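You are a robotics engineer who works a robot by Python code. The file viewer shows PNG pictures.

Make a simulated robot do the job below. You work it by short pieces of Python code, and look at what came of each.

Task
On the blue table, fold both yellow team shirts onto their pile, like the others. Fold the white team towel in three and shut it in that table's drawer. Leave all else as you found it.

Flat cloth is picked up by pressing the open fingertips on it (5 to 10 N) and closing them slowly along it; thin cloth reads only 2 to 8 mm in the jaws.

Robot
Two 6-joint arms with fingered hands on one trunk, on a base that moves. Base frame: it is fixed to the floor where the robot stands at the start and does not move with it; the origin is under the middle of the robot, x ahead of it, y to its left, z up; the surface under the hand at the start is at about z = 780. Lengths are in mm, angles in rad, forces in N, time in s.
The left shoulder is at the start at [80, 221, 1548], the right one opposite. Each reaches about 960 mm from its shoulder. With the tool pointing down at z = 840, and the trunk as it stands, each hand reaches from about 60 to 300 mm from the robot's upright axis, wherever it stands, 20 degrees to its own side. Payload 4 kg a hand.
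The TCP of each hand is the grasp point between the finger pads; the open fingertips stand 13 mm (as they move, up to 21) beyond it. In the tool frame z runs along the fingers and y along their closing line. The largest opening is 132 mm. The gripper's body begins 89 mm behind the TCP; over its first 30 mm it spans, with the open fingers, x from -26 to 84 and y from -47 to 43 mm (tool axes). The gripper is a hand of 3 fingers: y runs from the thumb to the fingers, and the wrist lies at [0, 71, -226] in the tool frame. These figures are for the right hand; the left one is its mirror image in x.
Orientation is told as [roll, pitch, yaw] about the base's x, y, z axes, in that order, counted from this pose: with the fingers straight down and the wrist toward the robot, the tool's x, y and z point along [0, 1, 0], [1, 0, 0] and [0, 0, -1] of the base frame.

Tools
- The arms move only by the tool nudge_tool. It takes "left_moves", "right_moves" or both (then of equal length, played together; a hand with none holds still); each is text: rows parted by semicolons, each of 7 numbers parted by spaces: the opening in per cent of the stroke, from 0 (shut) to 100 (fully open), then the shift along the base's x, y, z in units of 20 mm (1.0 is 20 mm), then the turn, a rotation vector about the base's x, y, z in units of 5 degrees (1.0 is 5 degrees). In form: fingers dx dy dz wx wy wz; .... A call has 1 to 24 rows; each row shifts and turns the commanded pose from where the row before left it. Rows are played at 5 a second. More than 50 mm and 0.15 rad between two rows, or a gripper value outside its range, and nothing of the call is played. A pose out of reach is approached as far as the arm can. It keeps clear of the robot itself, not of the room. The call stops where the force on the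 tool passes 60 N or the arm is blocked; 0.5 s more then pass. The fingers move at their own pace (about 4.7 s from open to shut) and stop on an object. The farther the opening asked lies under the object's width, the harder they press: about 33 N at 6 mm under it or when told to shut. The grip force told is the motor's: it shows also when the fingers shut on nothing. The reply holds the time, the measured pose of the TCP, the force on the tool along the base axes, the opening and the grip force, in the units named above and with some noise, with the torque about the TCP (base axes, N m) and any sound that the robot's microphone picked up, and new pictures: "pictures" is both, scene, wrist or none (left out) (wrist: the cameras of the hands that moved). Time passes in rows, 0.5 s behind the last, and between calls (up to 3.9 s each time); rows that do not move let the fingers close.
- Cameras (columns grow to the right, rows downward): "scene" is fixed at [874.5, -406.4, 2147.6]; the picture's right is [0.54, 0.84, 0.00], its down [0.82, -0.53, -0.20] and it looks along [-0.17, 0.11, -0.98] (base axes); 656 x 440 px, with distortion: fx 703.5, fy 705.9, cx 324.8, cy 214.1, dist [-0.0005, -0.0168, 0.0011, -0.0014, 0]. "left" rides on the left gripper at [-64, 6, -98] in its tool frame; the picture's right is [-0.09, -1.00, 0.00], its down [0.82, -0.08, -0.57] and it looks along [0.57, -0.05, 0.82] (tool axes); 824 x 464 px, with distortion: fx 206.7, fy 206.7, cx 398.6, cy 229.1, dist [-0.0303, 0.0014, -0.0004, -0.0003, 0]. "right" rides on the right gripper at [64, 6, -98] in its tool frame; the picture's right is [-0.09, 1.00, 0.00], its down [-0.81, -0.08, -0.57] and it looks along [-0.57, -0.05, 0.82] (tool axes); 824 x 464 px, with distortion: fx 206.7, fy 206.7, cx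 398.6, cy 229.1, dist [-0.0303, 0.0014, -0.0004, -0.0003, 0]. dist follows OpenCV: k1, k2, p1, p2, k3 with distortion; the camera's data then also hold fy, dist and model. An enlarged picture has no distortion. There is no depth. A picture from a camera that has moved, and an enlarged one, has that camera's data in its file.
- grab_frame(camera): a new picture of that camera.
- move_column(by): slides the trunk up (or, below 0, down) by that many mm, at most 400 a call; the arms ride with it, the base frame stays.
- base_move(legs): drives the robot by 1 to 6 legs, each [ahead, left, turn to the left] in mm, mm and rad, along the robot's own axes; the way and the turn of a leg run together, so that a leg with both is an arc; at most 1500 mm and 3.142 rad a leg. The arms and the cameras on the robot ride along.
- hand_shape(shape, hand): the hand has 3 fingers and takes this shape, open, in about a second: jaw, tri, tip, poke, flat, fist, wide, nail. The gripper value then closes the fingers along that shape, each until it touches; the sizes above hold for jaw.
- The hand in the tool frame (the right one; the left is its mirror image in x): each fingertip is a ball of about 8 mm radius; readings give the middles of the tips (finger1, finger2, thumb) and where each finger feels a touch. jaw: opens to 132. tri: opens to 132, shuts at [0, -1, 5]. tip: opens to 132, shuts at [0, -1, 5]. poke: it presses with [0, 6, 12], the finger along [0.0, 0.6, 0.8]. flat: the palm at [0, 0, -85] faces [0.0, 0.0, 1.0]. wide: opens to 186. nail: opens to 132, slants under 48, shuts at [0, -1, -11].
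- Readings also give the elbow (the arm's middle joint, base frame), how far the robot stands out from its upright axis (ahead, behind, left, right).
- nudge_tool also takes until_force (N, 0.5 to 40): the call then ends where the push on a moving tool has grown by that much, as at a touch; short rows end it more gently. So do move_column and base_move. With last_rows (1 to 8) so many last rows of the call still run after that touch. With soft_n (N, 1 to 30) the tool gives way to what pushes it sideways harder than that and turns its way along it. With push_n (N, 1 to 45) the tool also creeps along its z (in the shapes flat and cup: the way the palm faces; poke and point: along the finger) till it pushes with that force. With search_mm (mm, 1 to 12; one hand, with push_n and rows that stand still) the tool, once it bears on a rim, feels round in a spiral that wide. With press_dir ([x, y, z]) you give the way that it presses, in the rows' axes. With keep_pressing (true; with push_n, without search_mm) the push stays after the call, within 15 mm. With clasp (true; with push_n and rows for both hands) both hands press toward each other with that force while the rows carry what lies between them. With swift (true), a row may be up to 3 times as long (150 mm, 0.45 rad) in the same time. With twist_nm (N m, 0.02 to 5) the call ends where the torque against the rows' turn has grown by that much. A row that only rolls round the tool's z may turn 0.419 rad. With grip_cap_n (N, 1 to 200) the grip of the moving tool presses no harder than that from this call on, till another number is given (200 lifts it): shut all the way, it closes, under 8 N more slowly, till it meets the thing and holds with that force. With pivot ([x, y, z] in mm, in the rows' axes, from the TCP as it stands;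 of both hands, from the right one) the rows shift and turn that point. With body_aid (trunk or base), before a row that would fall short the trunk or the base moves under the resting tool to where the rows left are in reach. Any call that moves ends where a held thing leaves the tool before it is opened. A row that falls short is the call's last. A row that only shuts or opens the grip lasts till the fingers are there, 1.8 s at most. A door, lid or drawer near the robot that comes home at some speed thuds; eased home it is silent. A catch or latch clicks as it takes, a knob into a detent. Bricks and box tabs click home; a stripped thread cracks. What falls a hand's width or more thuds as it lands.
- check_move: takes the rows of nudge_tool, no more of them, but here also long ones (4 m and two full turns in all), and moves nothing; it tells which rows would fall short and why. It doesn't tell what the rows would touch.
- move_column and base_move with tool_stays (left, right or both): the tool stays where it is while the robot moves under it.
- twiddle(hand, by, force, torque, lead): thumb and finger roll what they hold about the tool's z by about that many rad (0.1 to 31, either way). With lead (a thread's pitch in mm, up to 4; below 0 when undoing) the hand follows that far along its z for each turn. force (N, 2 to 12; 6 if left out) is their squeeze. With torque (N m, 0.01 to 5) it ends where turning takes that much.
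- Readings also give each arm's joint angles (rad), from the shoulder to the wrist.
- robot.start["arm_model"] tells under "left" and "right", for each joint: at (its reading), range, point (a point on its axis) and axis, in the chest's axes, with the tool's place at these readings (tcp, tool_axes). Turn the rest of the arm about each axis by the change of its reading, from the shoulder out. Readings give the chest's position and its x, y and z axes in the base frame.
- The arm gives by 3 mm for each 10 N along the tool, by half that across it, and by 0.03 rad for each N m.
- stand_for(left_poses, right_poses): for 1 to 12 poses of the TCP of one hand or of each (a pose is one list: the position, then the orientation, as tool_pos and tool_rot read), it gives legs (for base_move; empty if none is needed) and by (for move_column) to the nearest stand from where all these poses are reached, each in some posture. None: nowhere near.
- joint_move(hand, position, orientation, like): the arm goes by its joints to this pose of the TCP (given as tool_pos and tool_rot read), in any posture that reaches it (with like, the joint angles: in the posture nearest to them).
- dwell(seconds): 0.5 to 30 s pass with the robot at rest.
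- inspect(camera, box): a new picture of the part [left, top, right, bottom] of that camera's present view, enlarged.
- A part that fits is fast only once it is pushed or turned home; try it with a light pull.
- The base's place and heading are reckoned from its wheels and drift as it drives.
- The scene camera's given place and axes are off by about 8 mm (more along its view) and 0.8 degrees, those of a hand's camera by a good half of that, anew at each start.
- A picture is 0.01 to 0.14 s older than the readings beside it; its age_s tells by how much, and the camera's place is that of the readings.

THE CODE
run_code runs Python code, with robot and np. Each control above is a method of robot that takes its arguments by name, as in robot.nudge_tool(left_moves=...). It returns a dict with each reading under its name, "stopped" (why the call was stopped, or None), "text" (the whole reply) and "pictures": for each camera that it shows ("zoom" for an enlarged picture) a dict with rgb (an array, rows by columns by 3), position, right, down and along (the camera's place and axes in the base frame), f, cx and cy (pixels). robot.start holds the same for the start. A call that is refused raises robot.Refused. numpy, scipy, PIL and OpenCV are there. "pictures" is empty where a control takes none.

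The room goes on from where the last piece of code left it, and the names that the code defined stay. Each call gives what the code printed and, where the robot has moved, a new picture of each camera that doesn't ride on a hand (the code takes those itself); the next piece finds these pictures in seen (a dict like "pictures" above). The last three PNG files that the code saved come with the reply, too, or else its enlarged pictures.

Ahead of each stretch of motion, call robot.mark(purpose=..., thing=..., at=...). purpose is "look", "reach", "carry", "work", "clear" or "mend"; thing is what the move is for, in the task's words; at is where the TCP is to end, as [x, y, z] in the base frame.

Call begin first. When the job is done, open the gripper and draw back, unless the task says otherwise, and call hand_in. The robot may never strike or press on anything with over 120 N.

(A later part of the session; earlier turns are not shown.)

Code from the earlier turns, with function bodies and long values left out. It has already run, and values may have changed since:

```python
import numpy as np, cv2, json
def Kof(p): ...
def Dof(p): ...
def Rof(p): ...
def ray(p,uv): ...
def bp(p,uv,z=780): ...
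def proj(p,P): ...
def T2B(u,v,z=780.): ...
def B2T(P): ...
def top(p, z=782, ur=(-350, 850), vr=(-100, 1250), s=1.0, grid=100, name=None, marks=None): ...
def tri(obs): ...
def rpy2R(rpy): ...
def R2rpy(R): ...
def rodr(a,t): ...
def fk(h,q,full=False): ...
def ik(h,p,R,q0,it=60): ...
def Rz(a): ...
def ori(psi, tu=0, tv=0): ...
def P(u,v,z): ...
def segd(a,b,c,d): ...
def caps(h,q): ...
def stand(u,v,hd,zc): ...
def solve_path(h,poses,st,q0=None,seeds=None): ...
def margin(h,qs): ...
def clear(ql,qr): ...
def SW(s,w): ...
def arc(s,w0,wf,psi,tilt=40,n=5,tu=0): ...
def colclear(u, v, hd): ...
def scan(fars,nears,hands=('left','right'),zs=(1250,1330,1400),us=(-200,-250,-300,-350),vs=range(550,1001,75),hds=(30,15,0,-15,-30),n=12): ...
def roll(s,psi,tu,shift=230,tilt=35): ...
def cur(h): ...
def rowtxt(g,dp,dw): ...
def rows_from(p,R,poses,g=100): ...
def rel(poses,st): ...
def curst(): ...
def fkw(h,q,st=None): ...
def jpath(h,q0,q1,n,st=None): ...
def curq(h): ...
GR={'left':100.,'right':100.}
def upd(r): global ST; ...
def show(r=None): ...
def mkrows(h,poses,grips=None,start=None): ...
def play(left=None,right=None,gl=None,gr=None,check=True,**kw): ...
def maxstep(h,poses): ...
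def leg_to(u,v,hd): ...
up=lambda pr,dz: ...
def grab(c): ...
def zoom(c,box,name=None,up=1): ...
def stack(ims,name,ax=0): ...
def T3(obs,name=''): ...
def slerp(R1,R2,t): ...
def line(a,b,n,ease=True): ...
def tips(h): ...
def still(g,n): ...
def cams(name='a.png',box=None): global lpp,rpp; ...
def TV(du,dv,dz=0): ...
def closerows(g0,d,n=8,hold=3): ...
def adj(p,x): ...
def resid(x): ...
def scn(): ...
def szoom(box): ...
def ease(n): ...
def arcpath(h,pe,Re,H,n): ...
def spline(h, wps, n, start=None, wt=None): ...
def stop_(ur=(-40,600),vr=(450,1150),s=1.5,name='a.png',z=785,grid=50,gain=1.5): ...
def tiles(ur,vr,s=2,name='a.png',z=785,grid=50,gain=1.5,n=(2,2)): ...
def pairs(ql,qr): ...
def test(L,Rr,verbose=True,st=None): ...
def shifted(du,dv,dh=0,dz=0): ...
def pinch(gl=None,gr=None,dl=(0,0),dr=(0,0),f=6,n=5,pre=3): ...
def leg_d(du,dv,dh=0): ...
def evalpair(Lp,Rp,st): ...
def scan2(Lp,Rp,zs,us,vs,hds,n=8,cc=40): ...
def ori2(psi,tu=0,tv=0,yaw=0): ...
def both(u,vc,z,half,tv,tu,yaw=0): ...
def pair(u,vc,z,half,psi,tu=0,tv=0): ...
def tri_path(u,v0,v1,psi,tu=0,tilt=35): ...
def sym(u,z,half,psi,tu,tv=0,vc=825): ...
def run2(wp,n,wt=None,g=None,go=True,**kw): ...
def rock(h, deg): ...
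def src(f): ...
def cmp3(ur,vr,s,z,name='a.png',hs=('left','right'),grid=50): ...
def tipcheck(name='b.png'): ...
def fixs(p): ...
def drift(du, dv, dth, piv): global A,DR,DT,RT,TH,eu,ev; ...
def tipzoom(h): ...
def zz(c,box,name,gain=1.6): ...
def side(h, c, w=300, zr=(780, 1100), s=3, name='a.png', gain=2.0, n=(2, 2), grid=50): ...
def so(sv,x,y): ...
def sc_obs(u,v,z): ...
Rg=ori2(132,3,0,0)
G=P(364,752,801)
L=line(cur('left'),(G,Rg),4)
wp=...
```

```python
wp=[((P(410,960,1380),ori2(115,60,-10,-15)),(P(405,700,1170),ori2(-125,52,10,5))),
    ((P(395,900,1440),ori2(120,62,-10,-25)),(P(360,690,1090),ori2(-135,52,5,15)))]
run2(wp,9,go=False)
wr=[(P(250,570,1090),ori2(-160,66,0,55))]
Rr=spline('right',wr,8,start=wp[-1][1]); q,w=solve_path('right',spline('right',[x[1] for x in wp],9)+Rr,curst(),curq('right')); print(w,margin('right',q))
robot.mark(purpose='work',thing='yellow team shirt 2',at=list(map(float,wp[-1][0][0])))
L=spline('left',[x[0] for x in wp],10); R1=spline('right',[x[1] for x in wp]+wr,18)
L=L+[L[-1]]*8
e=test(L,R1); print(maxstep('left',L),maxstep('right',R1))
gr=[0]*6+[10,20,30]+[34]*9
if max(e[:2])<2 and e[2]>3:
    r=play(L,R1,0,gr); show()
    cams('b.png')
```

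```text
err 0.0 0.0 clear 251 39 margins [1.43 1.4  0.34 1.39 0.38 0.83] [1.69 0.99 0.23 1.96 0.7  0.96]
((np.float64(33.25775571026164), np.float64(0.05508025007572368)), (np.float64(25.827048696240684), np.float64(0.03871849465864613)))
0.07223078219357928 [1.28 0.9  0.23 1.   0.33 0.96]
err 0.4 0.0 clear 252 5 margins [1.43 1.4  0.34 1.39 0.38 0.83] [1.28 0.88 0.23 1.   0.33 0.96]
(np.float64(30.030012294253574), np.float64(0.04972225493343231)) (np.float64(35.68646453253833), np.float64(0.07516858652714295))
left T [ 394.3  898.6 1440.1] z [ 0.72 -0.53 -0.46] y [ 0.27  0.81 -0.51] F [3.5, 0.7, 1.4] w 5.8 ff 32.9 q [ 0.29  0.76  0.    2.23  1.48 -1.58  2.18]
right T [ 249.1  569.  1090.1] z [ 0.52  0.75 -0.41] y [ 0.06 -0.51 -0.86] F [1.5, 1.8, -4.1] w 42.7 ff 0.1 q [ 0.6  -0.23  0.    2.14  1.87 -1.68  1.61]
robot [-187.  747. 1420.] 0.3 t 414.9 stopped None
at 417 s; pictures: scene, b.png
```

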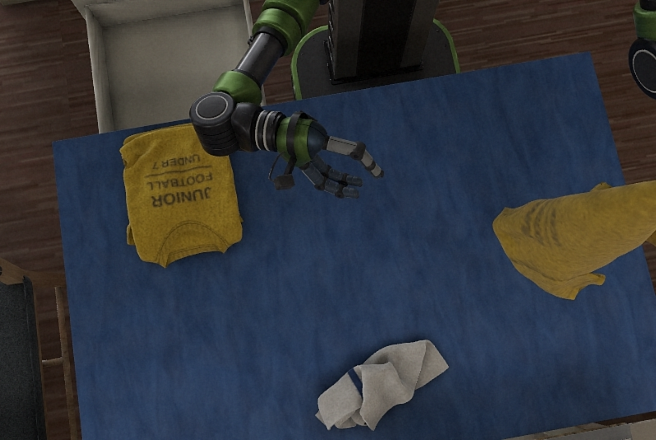

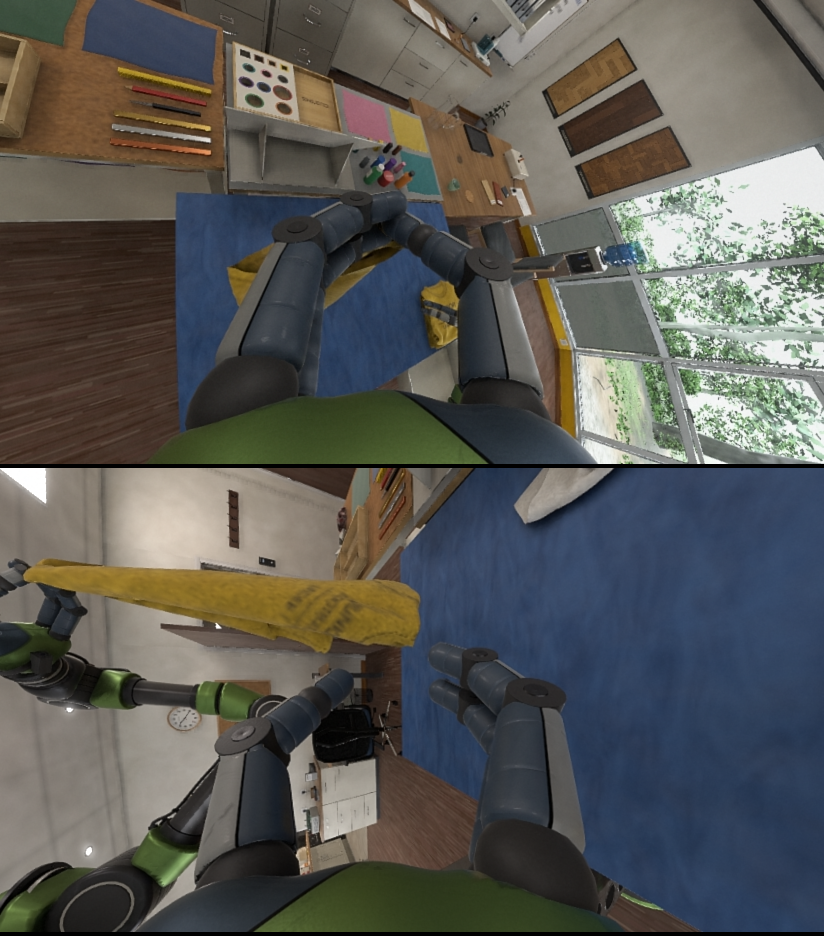

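```python
sv=side('right',(400,890),360,(820,1470),1.7,'a.png',1.6,n=(3,1))
sv2=side('right',(400,890),260,(840,1160),3.4,'c.png',1.7,n=(2,2))
zs=zz('scene',[480,170,656,310],'b.png',1.8)
```

```text
at 420 s; pictures: a.png, c.png, b.png
```

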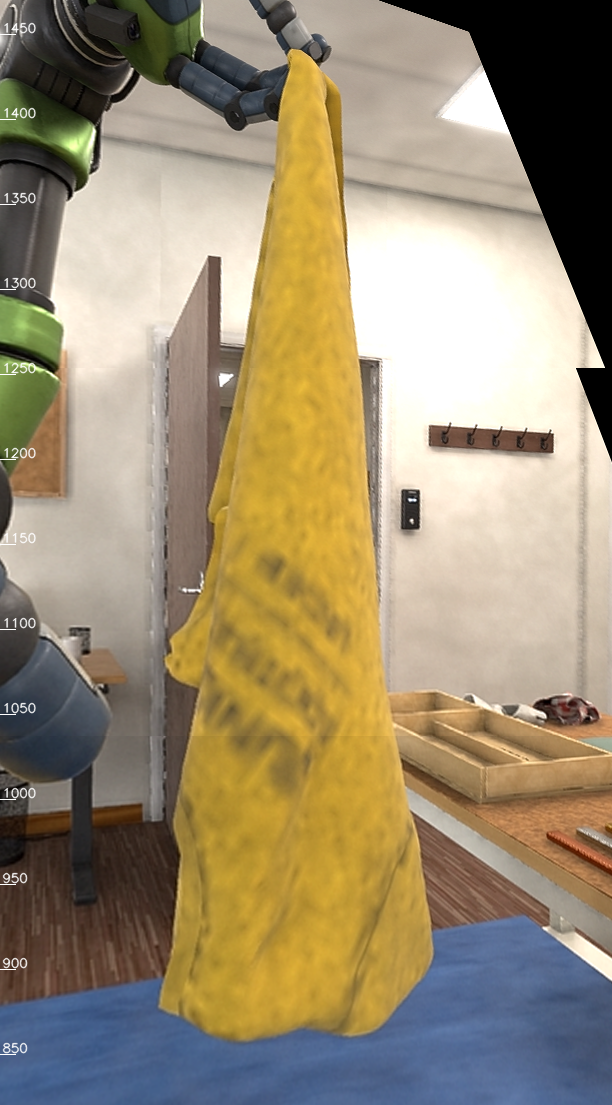

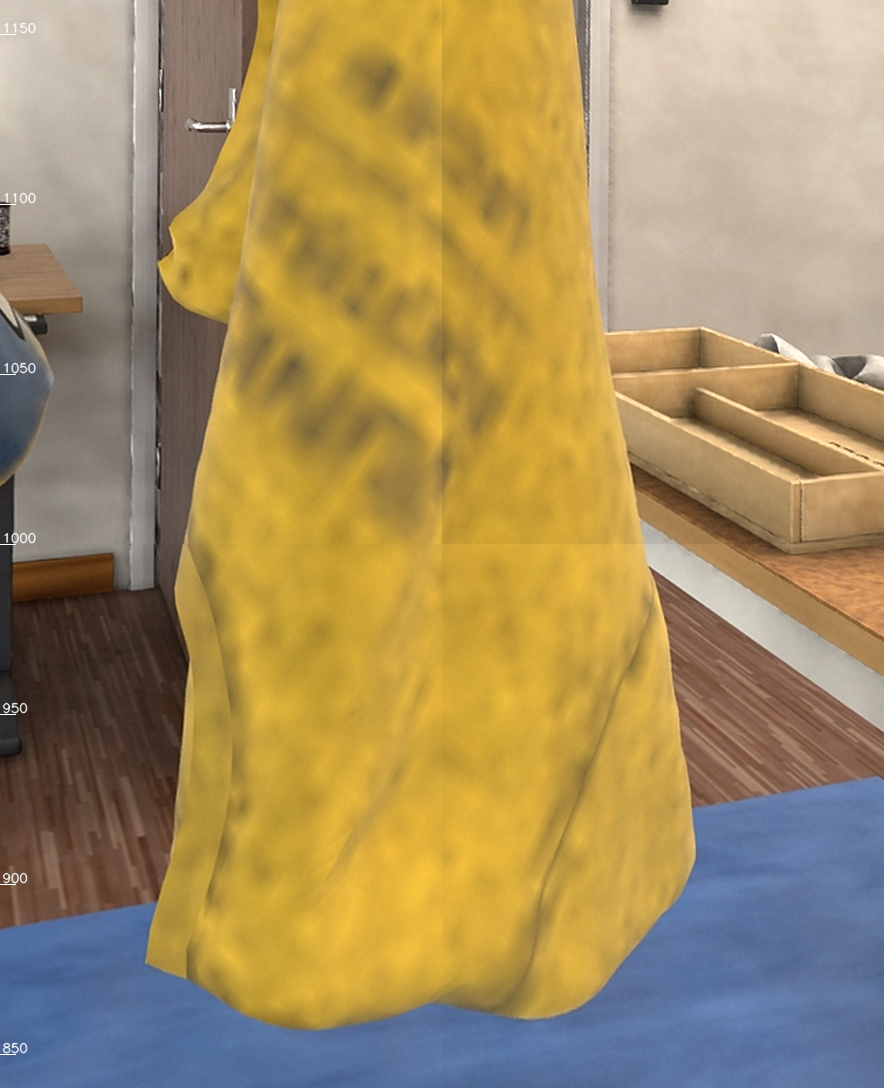

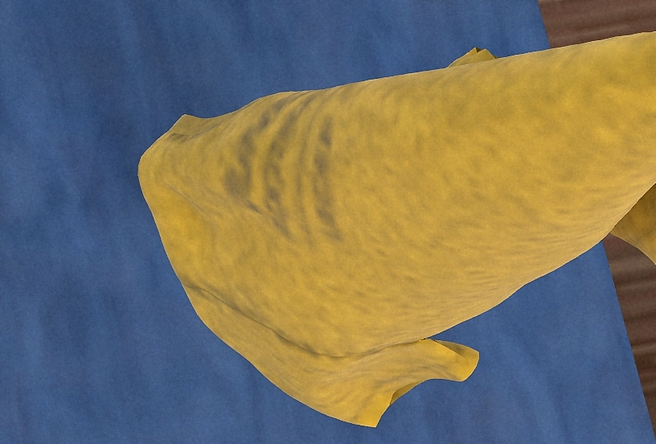

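```python
wl=[(P(400,1055,1390),ori2(118,58,-10,-12)),(P(385,980,1240),ori2(118,48,-10,-12)),(P(345,770,1010),ori2(120,30,-14,-8)),(P(305,570,822),ori2(122,15,-18,0))]
wr=[(P(250,400,1020),ori2(-135,30,8,15)),(P(270,330,950),ori2(-120,12,6,0))]
L=spline('left',wl,30); Rr=spline('right',wr,16); Rr+= [Rr[-1]]*14
e=test(L,Rr); print(maxstep('left',L),maxstep('right',Rr))
L24=spline('left',wl,24); print(maxstep('left',L24))
```

```text
err 0.0 0.4 clear 190 9 margins [1.17 1.11 0.3  1.27 0.31 0.61] [1.05 0.94 0.39 1.02 0.08 1.24]
(np.float64(44.706308837176664), np.float64(0.042580616704388334)) (np.float64(22.07615864504879), np.float64(0.08278770243477294))
(np.float64(55.490320112803964), np.float64(0.053192345422820766))
at 420 s; pictures: none, as the robot has not moved
```

```python
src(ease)
_ease=ease
def ease(n,k=None):
    if n<14: return _ease(n)
    w=np.ones(n); w[:3]=[.35,.65,.9]; w[-4:]=[.9,.7,.5,.3]
    return np.cumsum(w)/w.sum()
wr=[(P(255,430,1030),ori2(-148,40,5,25)),(P(270,330,950),ori2(-120,12,6,0))]
L=spline('left',wl,24); Rr=spline('right',wr,14); Rr+= [Rr[-1]]*10
e=test(L,Rr); print(maxstep('left',L),maxstep('right',Rr))
if max(e[:2])<2 and e[2]>3 and maxstep('left',L)[0]<50:
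    robot.mark(purpose='work',thing='yellow team shirt 2',at=list(map(float,wl[-1][0])))
    r=play(L,Rr,0,22); show()
    cams('b.png')
    tiles((130,600),(450,1130),s=1.9,name='a.png',z=795,grid=50,gain=1.7,n=(2,2))
```

```text
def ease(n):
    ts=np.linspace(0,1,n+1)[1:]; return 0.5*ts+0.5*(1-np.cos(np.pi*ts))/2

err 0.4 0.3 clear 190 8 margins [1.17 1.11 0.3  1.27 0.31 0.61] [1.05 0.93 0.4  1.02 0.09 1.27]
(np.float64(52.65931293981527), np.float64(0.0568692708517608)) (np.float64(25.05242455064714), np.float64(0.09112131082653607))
at 420 s; pictures: none, as the robot has not moved
```

```python
wl=[(P(400,1020,1385),ori2(118,58,-10,-15)),(P(385,960,1240),ori2(118,48,-10,-12)),(P(345,765,1010),ori2(120,30,-14,-8)),(P(305,570,822),ori2(122,15,-18,0))]
wr=[(P(265,450,1030),ori2(-148,45,5,22)),(P(270,330,950),ori2(-120,12,6,0))]
L=spline('left',wl,24); Rr=spline('right',wr,14); Rr+= [Rr[-1]]*10
e=test(L,Rr); print(maxstep('left',L),maxstep('right',Rr))
if max(e[:2])<2 and e[2]>3 and maxstep('left',L)[0]<50:
    robot.mark(purpose='work',thing='yellow team shirt 2',at=list(map(float,wl[-1][0])))
    r=play(L,Rr,0,22); show()
    cams('b.png')
    tiles((130,600),(450,1130),s=1.9,name='a.png',z=795,grid=50,gain=1.7,n=(2,2))
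```

```text
err 0.3 0.2 clear 190 7 margins [1.17 1.11 0.29 1.29 0.33 0.61] [1.08 0.93 0.39 1.02 0.09 1.3 ]
(np.float64(46.36898739462077), np.float64(0.052210082090404356)) (np.float64(24.796807770674206), np.float64(0.09751479049090024))
left T [305.1 569.3 821.9] z [ 0.24 -0.3  -0.92] y [-0.45  0.81 -0.38] F [1.4, -0.1, -0.4] w 5.6 ff 33.0 q [-0.7   0.12  0.    1.42  0.58 -0.54  2.42]
right T [270.6 329.4 949.7] z [ 0.21  0.11 -0.97] y [-0.47 -0.86 -0.19] F [0.2, 0.2, 0.1] w 29.2 ff 0.0 q [ 0.76  0.1   0.    1.89  0.98 -1.92  1.67]
robot [-187.  747. 1420.] 0.3 t 426.2 stopped None
at 426 s; pictures: scene, b.png, a.png
```

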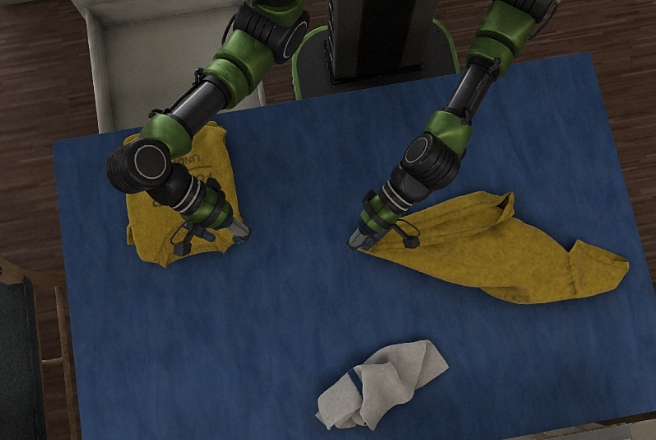

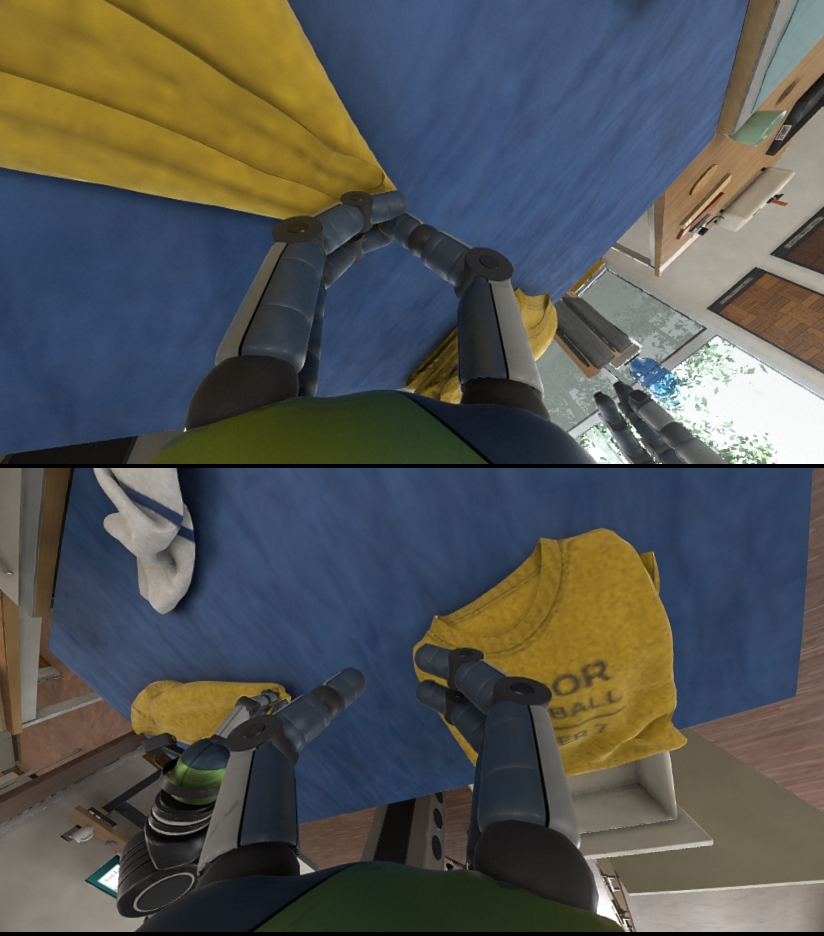

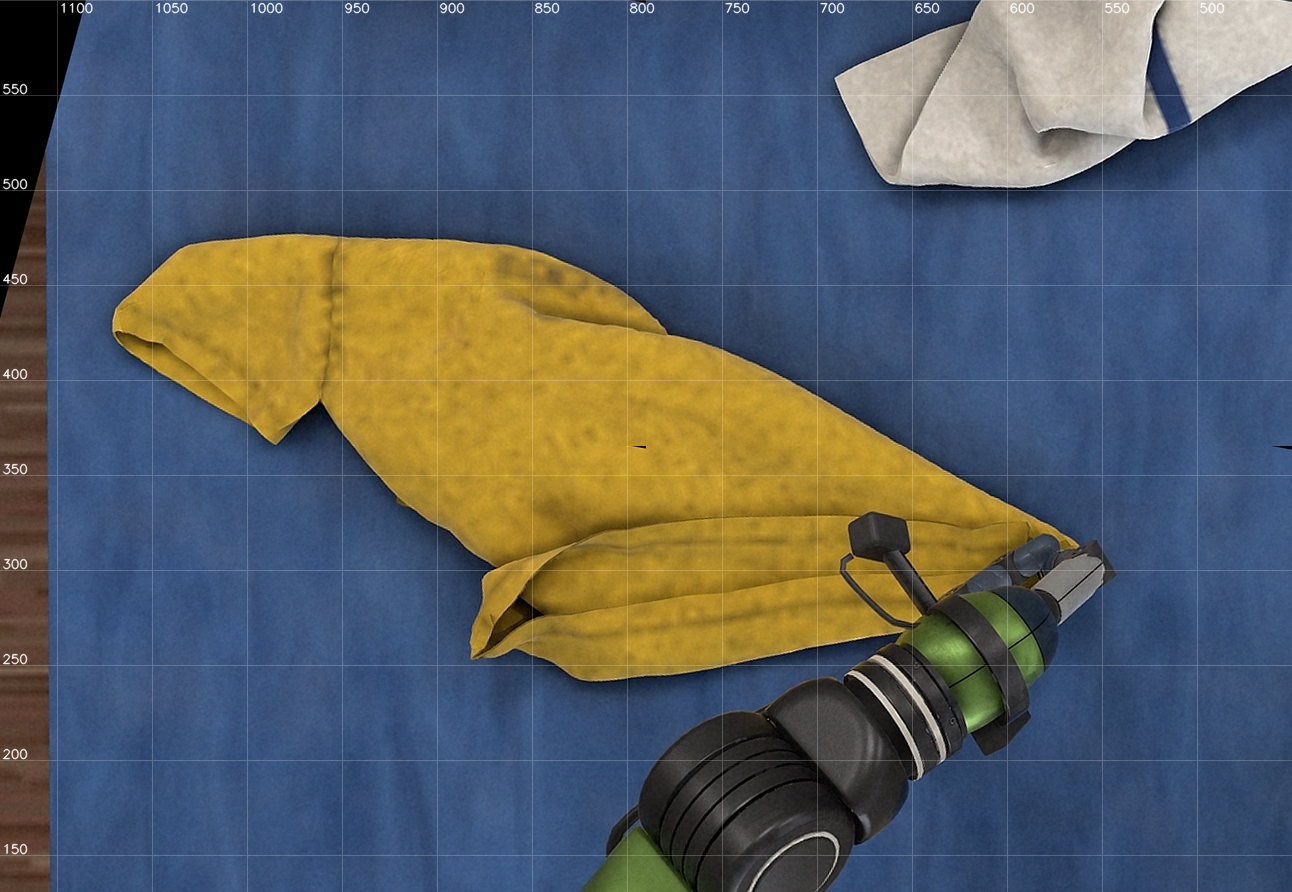

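```python
tiles((225,360),(770,940),s=6.5,name='a.png',z=795,grid=20,gain=1.9,n=(1,2))
zz('right',[120,190,310,300],'b.png',1.6)
```

```text
at 426 s; pictures: a.png, b.png
```

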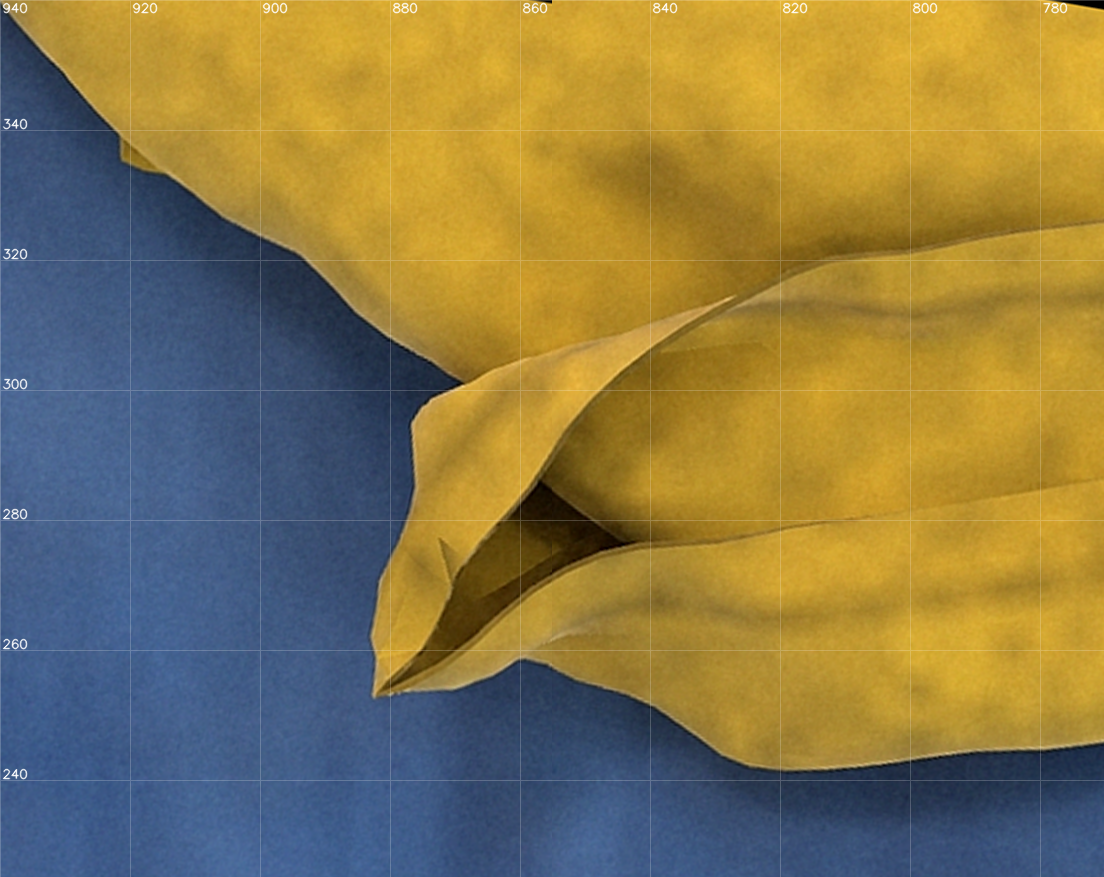

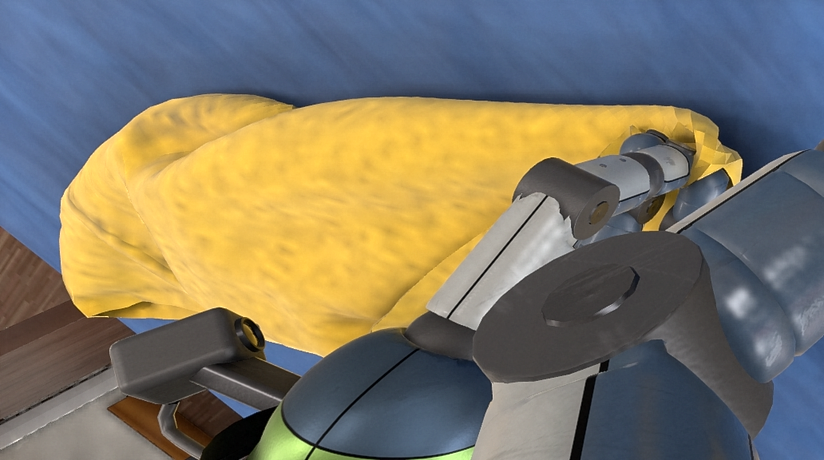

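```python
wl=[(P(305,562,815),ori2(122,15,-18,0)),(P(300,562,845),ori2(122,15,-16,0)),(P(285,620,900),ori2(130,12,-10,0)),(P(255,878,885),ori2(150,8,0,0))]
L=spline('left',wl,20,wt=[3,3,3,9])
Rr=[cur('right')]*10+spline('right',[(P(298,552,872),ori2(-140,10,0,0))],10)
e=test(L,Rr); print(maxstep('left',L),maxstep('right',Rr))
if max(e[:2])<2 and e[2]>3 and maxstep('left',L)[0]<50:
    robot.mark(purpose='reach',thing='yellow team shirt 2 (hem corners)',at=list(map(float,P(258,878,805))))
    r=play(L,Rr,[0,8,16,16]+[22]*16,22); show()
    zz('left',[230,60,620,330],'b.png',1.5);zz('right',[200,60,590,330],'c.png',1.5)
    tiles((130,600),(450,1130),s=1.9,name='a.png',z=795,grid=50,gain=1.7,n=(2,2))
```

```text
err 0.2 0.0 clear 178 25 margins [1.14 0.89 0.47 2.26 0.97 0.07] [1.11 0.98 0.56 1.89 0.09 0.71]
(np.float64(34.65677577500819), np.float64(0.06623223600548934)) (np.float64(30.20878048009956), np.float64(0.04732904586707708))
left T [254.9 878.6 885.3] z [ 0.14 -0.   -0.99] y [-0.86  0.5  -0.13] F [0.4, -0.7, -0.2] w 29.5 ff 0.0 q [-0.19 -0.28  0.    2.11  0.23 -1.03  2.74]
right T [298.  553.2 872.4] z [ 0.17  0.   -0.99] y [-0.76 -0.64 -0.13] F [-0.5, 0.2, 0.0] w 29.2 ff 0.1 q [ 0.06 -0.18  0.    1.99  0.51 -1.13  2.3 ]
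robot [-187.  747. 1420.] 0.3 t 431.3 stopped None
at 431 s; pictures: scene, b.png, c.png, a.png
```

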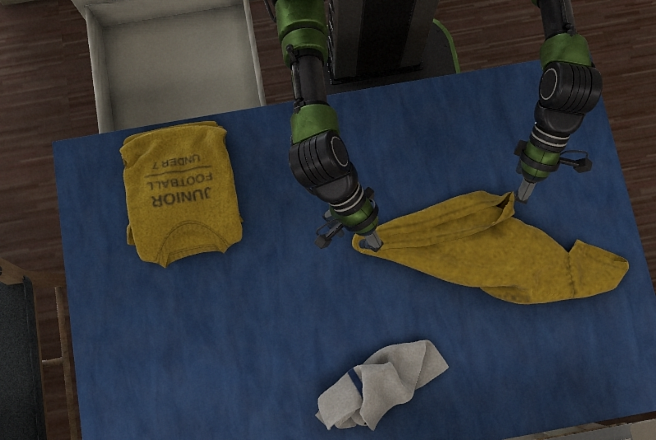

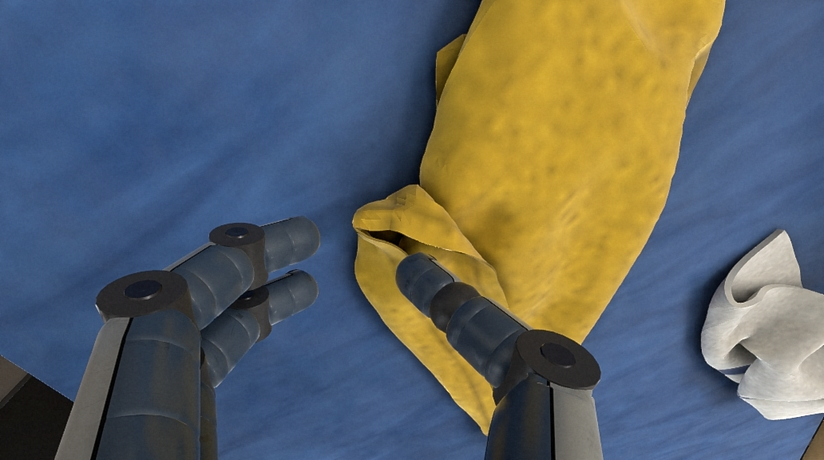

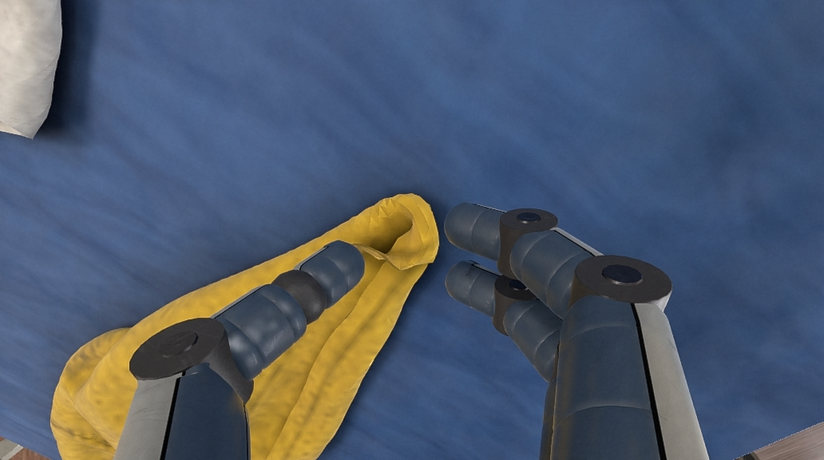

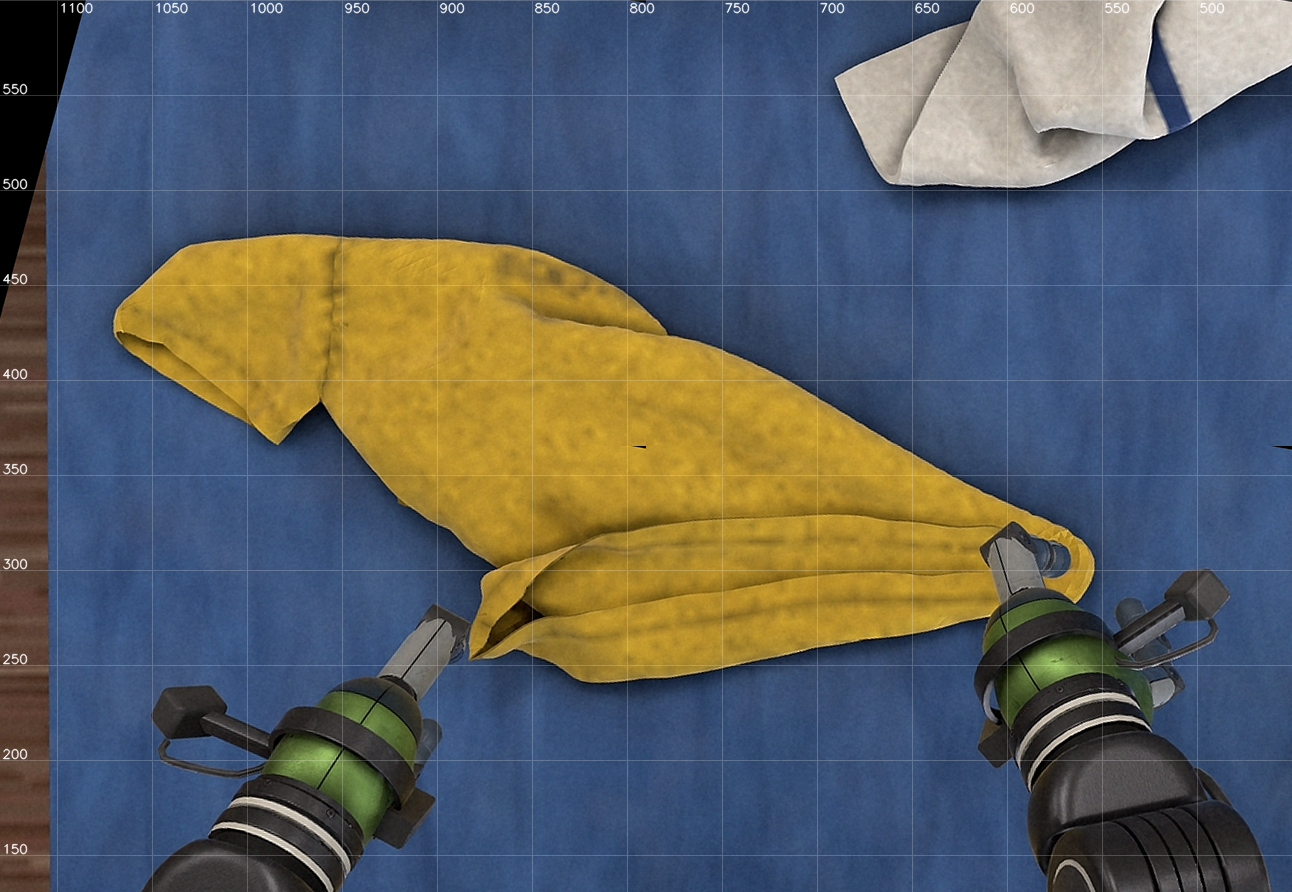

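```python
zl=zz('left',[370,150,490,240],'b.png',1.5); zr=zz('right',[340,150,450,240],'c.png',1.5)
a=tiles((260,350),(530,620),s=7,name='a.png',z=795,grid=20,gain=1.9,n=(1,1))
zl0=zoom('left',[230,60,620,330]); zr0=zoom('right',[200,60,590,330]); sp=scn()
T3([sc_obs(253,882.5,795),(zl0,(355,229))],'B')
T3([sc_obs(297,876,795),(zl0,(415,185))],'B2')
T3([sc_obs(300,554,795),(zr0,(425,203))],'A end')
print(B2T(bp(zr0,[(436,262),(400,268),(357,247),(385,197),(440,235)],795)))
```

```text
B [257.6 872.7 826. ] [1.1 1.1]
B2 [296.9 872.2 805.1] [1.8 1.8]
A end [304.1 552.4 799.8] [3.5 3.5]
[[281.69 576.79 795.  ]
 [296.33 593.59 795.  ]
 [324.28 598.36 795.  ]
 [326.39 562.96 795.  ]
 [289.8  561.99 795.  ]]
at 431 s; pictures: b.png, c.png, a.png
```

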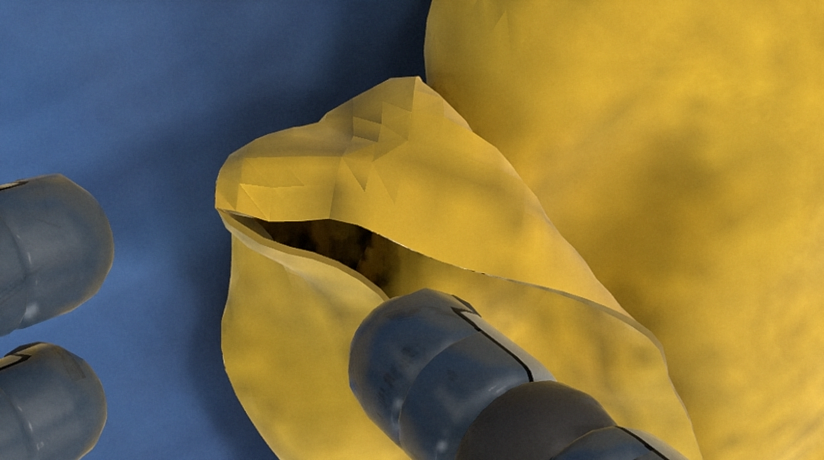

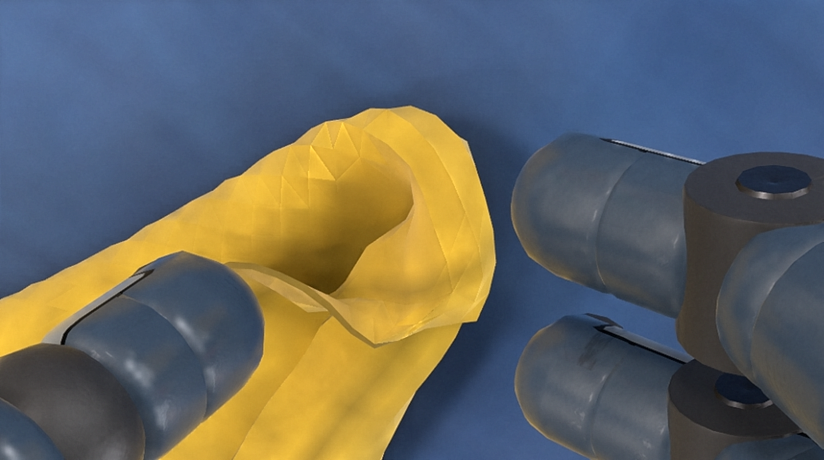

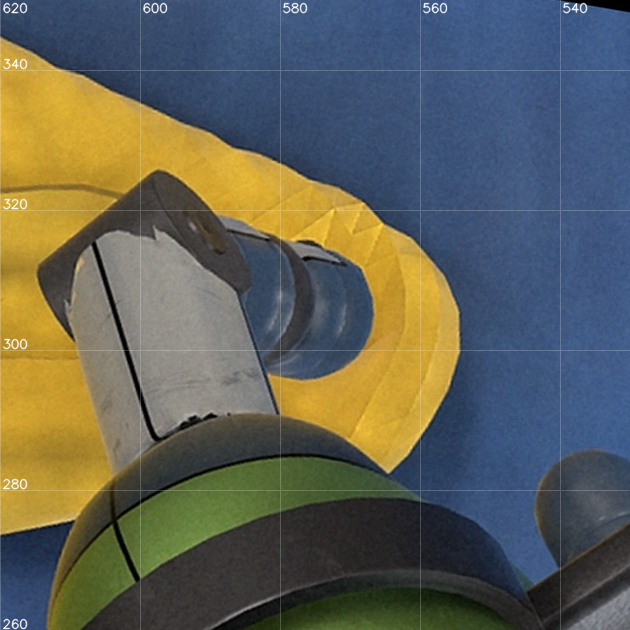

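```python
L=line(cur('left'),(P(263,870,813),ori2(160,8,0)),6); Rr=line(cur('right'),(P(289,570,804),ori2(-158,5,0)),6)
e=test(L,Rr)
if max(e[:2])<2 and e[2]>3:
    r=play(L,Rr,22,17); show(); print(tips('left'),tips('right'))
    zz('left',[300,130,500,280],'b.png',1.5);zz('right',[300,130,500,280],'c.png',1.5)
```

```text
err 1.9 0.4 clear 192 33 margins [1.61 0.88 0.49 2.65 1.   0.  ] [1.81 0.97 0.61 2.37 0.91 0.28]
left T [262.  870.2 812.7] z [ 0.14 -0.   -0.99] y [-0.93  0.34 -0.13] F [0.7, 0.5, -0.2] w 29.7 ff 0.1 q [-0.26 -0.26  0.    1.89  0.05 -0.79  3.  ]
right T [289.4 569.4 803.8] z [ 0.09 -0.   -1.  ] y [-0.92 -0.38 -0.08] F [-0.4, 0.3, 0.1] w 22.0 ff 0.0 q [-0.06 -0.19  0.    1.81  0.26 -0.88  2.71]
robot [-187.  747. 1420.] 0.3 t 433.1 stopped None
[[245.99 889.24 804.66]
 [238.33 866.71 804.15]
 [285.14 862.68 811.5 ]] [[276.79 551.07 796.79]
 [267.91 573.04 796.22]
 [309.27 576.92 801.31]]
at 433 s; pictures: scene, b.png, c.png
```

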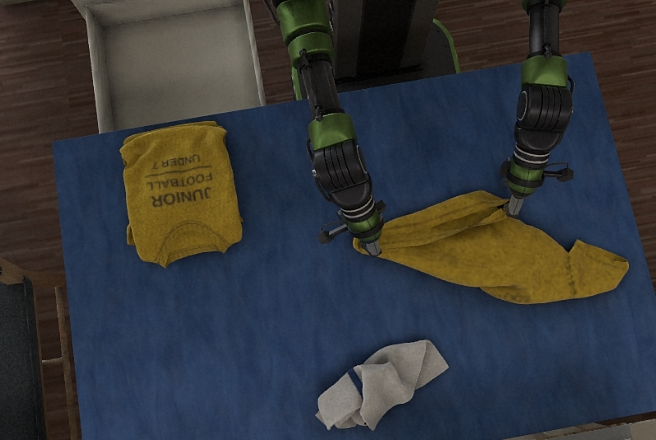

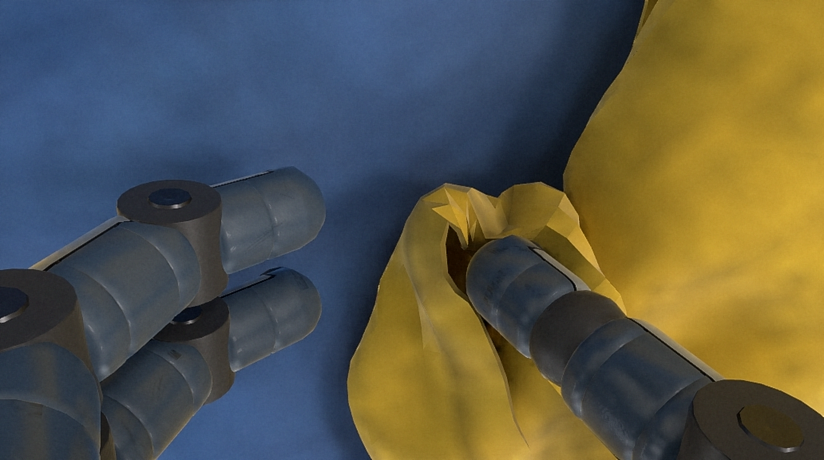

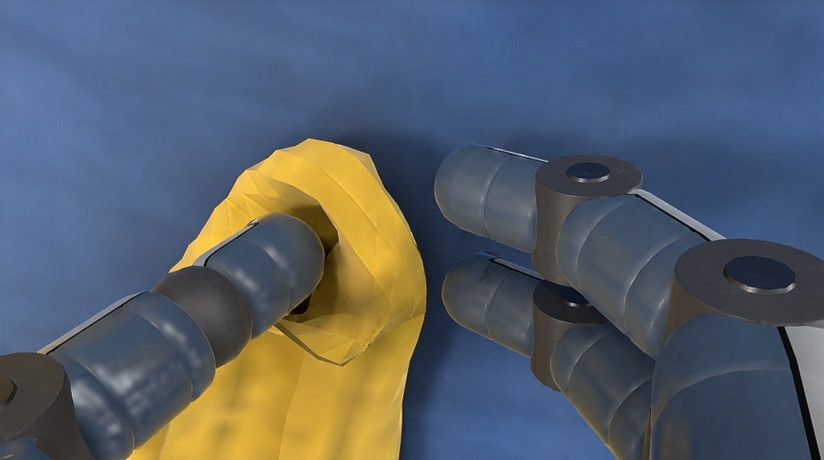

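```python
r=upd(robot.nudge_tool(left_moves=closerows(22,TV(7,2,-6),4,3),right_moves=closerows(17,TV(3,1,-2),4,3))); GR['left']=GR['right']=0
show()
zz('left',[300,130,500,280],'b.png',1.5);zz('right',[300,130,500,280],'c.png',1.5)
```

```text
left T [269.6 871.9 807.1] z [ 0.14 -0.   -0.99] y [-0.93  0.34 -0.13] F [0.2, 0.0, -0.5] w 0.0 ff 22.8 q [-0.25 -0.25  0.    1.86  0.06 -0.78  2.99]
right T [292.3 570.3 801.6] z [ 0.09 -0.   -1.  ] y [-0.92 -0.38 -0.08] F [-0.3, 0.1, -0.5] w 10.1 ff 33.3 q [-0.06 -0.18  0.    1.8   0.26 -0.87  2.71]
robot [-187.  747. 1420.] 0.3 t 435.3 stopped None
at 435 s; pictures: scene, b.png, c.png
```

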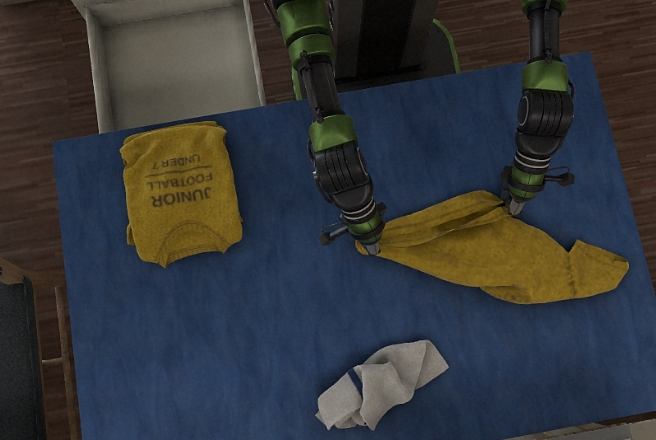

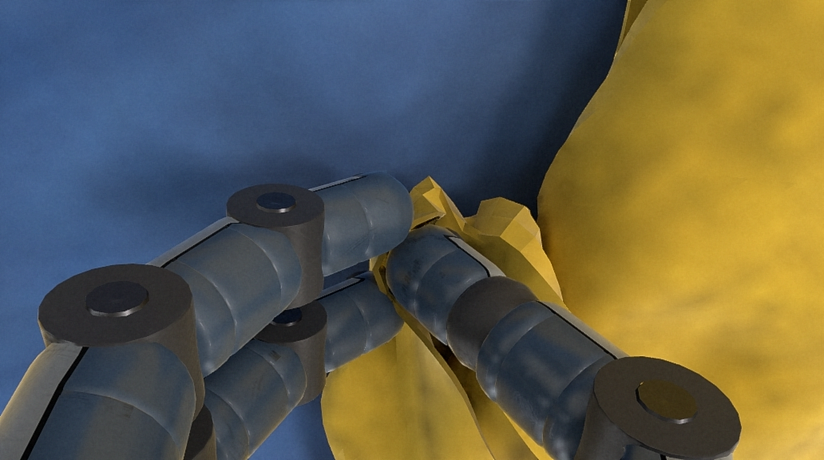

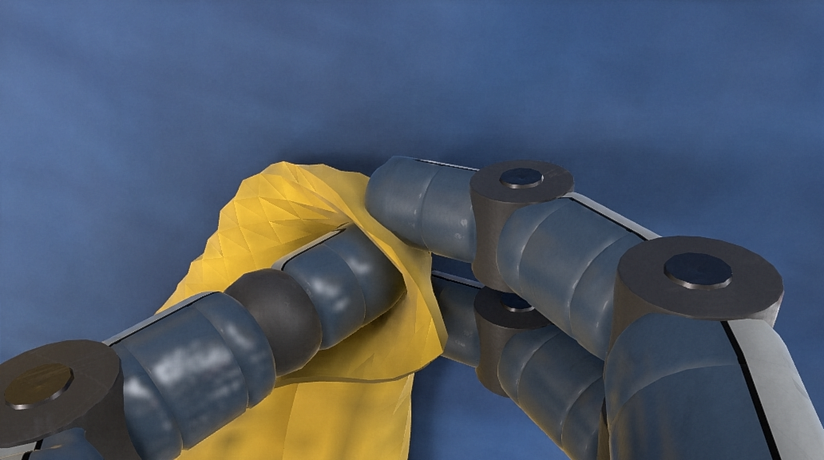

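```python
print([k for k in r if 'left' in k]); print(r['text'][:900])
zz('left',[365,170,455,250],'b.png',1.6)
tiles((225,360),(790,940),s=6,name='a.png',z=800,grid=20,gain=1.9,n=(1,1))
zz('right',[60,230,220,420],'c.png',1.6)
```

```text
['left_tool_pos', 'left_tool_rot', 'left_force', 'left_mean force', 'left_torque', 'left_gripper_width', 'left_finger_force', 'left_shape', 'left_fingertips', 'left_joint angles', 'left_elbow', "left joints allow a turn about the tool's z of", 'trunk travel left (down, up)']
t: 435.3
left_tool_pos: [818.6, 59.2, 807.1]
left_tool_rot: [-0.047, 0.131, 2.365]
left_force: [0.2, 0.0, -0.5]
left_mean force: [0.27, -0.01, -0.49]
left_torque: [-0.03, 0.03, 0.0]
left_gripper_width: 0.0
left_finger_force: 22.8
left_shape: jaw
left_fingertips: [[-12.2, 5.4, 7.5], [11.2, 4.2, 7.0], [-0.3, -6.5, 5.7]]
left_joint angles: [-0.248, -0.246, 0.0, 1.855, 0.065, -0.78, 2.99]
left_elbow: [469.0, 334.0, 1047.0]
right_tool_pos: [714.9, -224.9, 801.6]
right_tool_rot: [0.033, 0.08, 3.108]
right_force: [-0.3, 0.1, -0.5]
right_mean force: [-0.27, 0.28, -0.4]
right_torque: [-0.03, -0.04, 0.0]
right_gripper_width: 10.1
right_finger_force: 33.3
right_shape: jaw
right_fingertips: [[11.4, 5.6, 1.6], [-11.7, 5.7, 1.6], [0.0, -3.3, -1.0]]
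right_joint angles: [-0.058, -0.183, 0.0, 1.798, 0.264, -0.873, 2.714]
right_elbow: [304.0, -93.0, 1044.0]
left joints allow a turn about the tool's z of:
at 435 s; pictures: b.png, a.png, c.png
```

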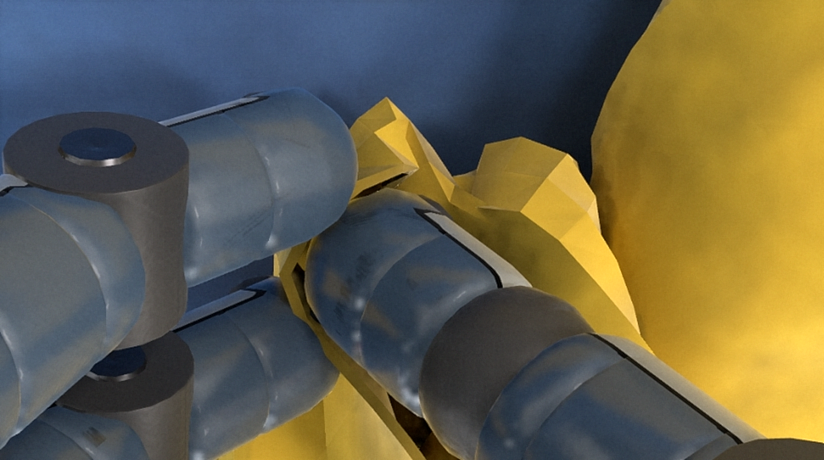

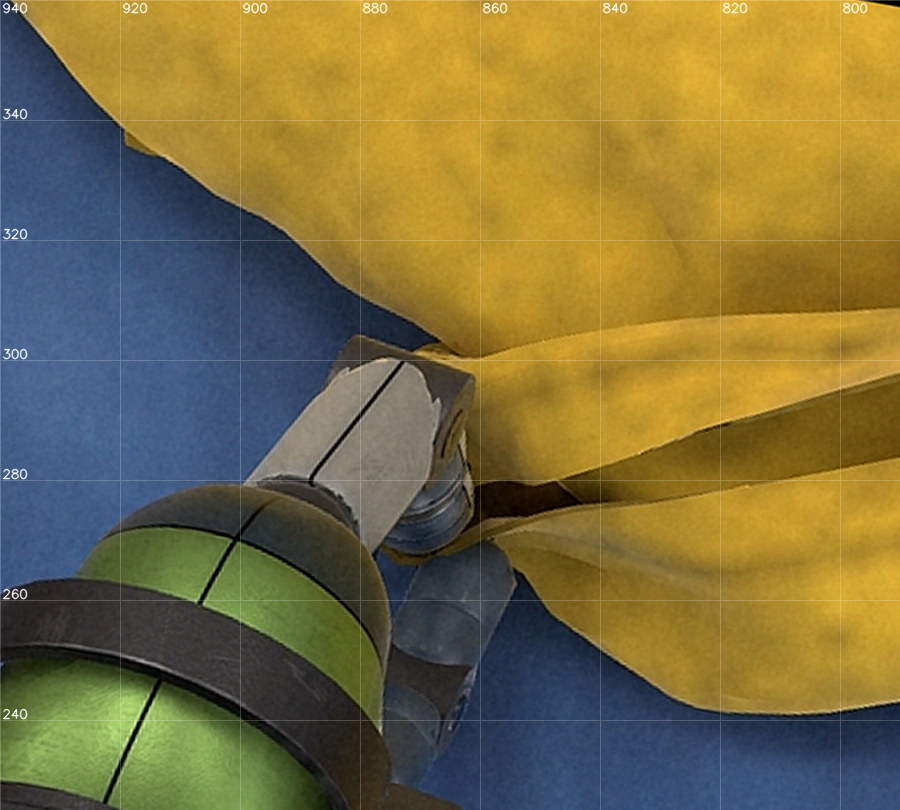

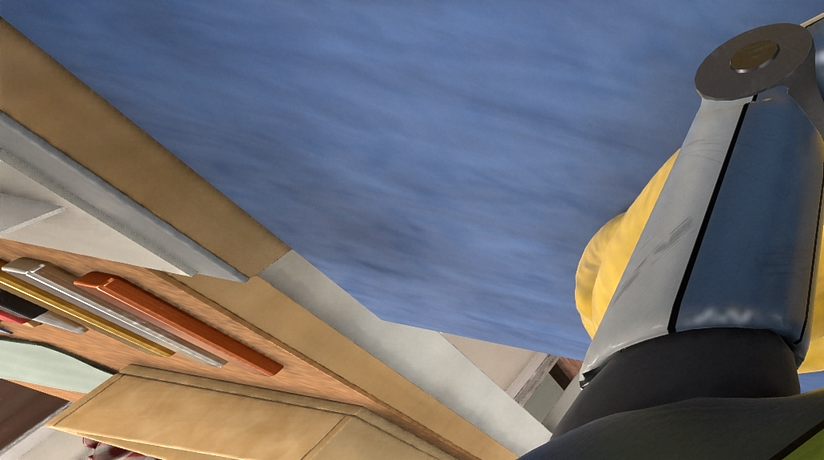

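```python
robot.mark(purpose='mend',thing='yellow team shirt 2 (hem corner)',at=list(map(float,P(274,871,795))))
Rg=ori2(158,5,0)
L=[(P(271,872,809),Rg),(P(272,872,809),Rg),(P(273,871.5,805),Rg),(P(274,871,800),Rg)]
r=play(L,None,[12,20,20,20],None)
r=pinch(gl=20,f=4,n=4,pre=2); show()
zz('left',[300,130,500,280],'b.png',1.5)
tiles((225,360),(790,940),s=6,name='a.png',z=800,grid=20,gain=1.9,n=(1,1))
```

```text
left T [275.4 870.6 791.5] z [ 0.09  0.   -1.  ] y [-0.92  0.38 -0.08] F [-0.3, 0.7, 3.6] w 7.6 ff 32.6 q [-0.23 -0.2   0.    1.78  0.12 -0.81  2.92]
right T [292.2 570.2 801.7] z [ 0.09 -0.   -1.  ] y [-0.92 -0.38 -0.08] F [-0.2, 0.0, -0.6] w 10.1 ff 32.7 q [-0.06 -0.18  0.    1.8   0.26 -0.87  2.71]
robot [-187.  747. 1420.] 0.3 t 440.6 stopped None
at 441 s; pictures: scene, b.png, a.png
```

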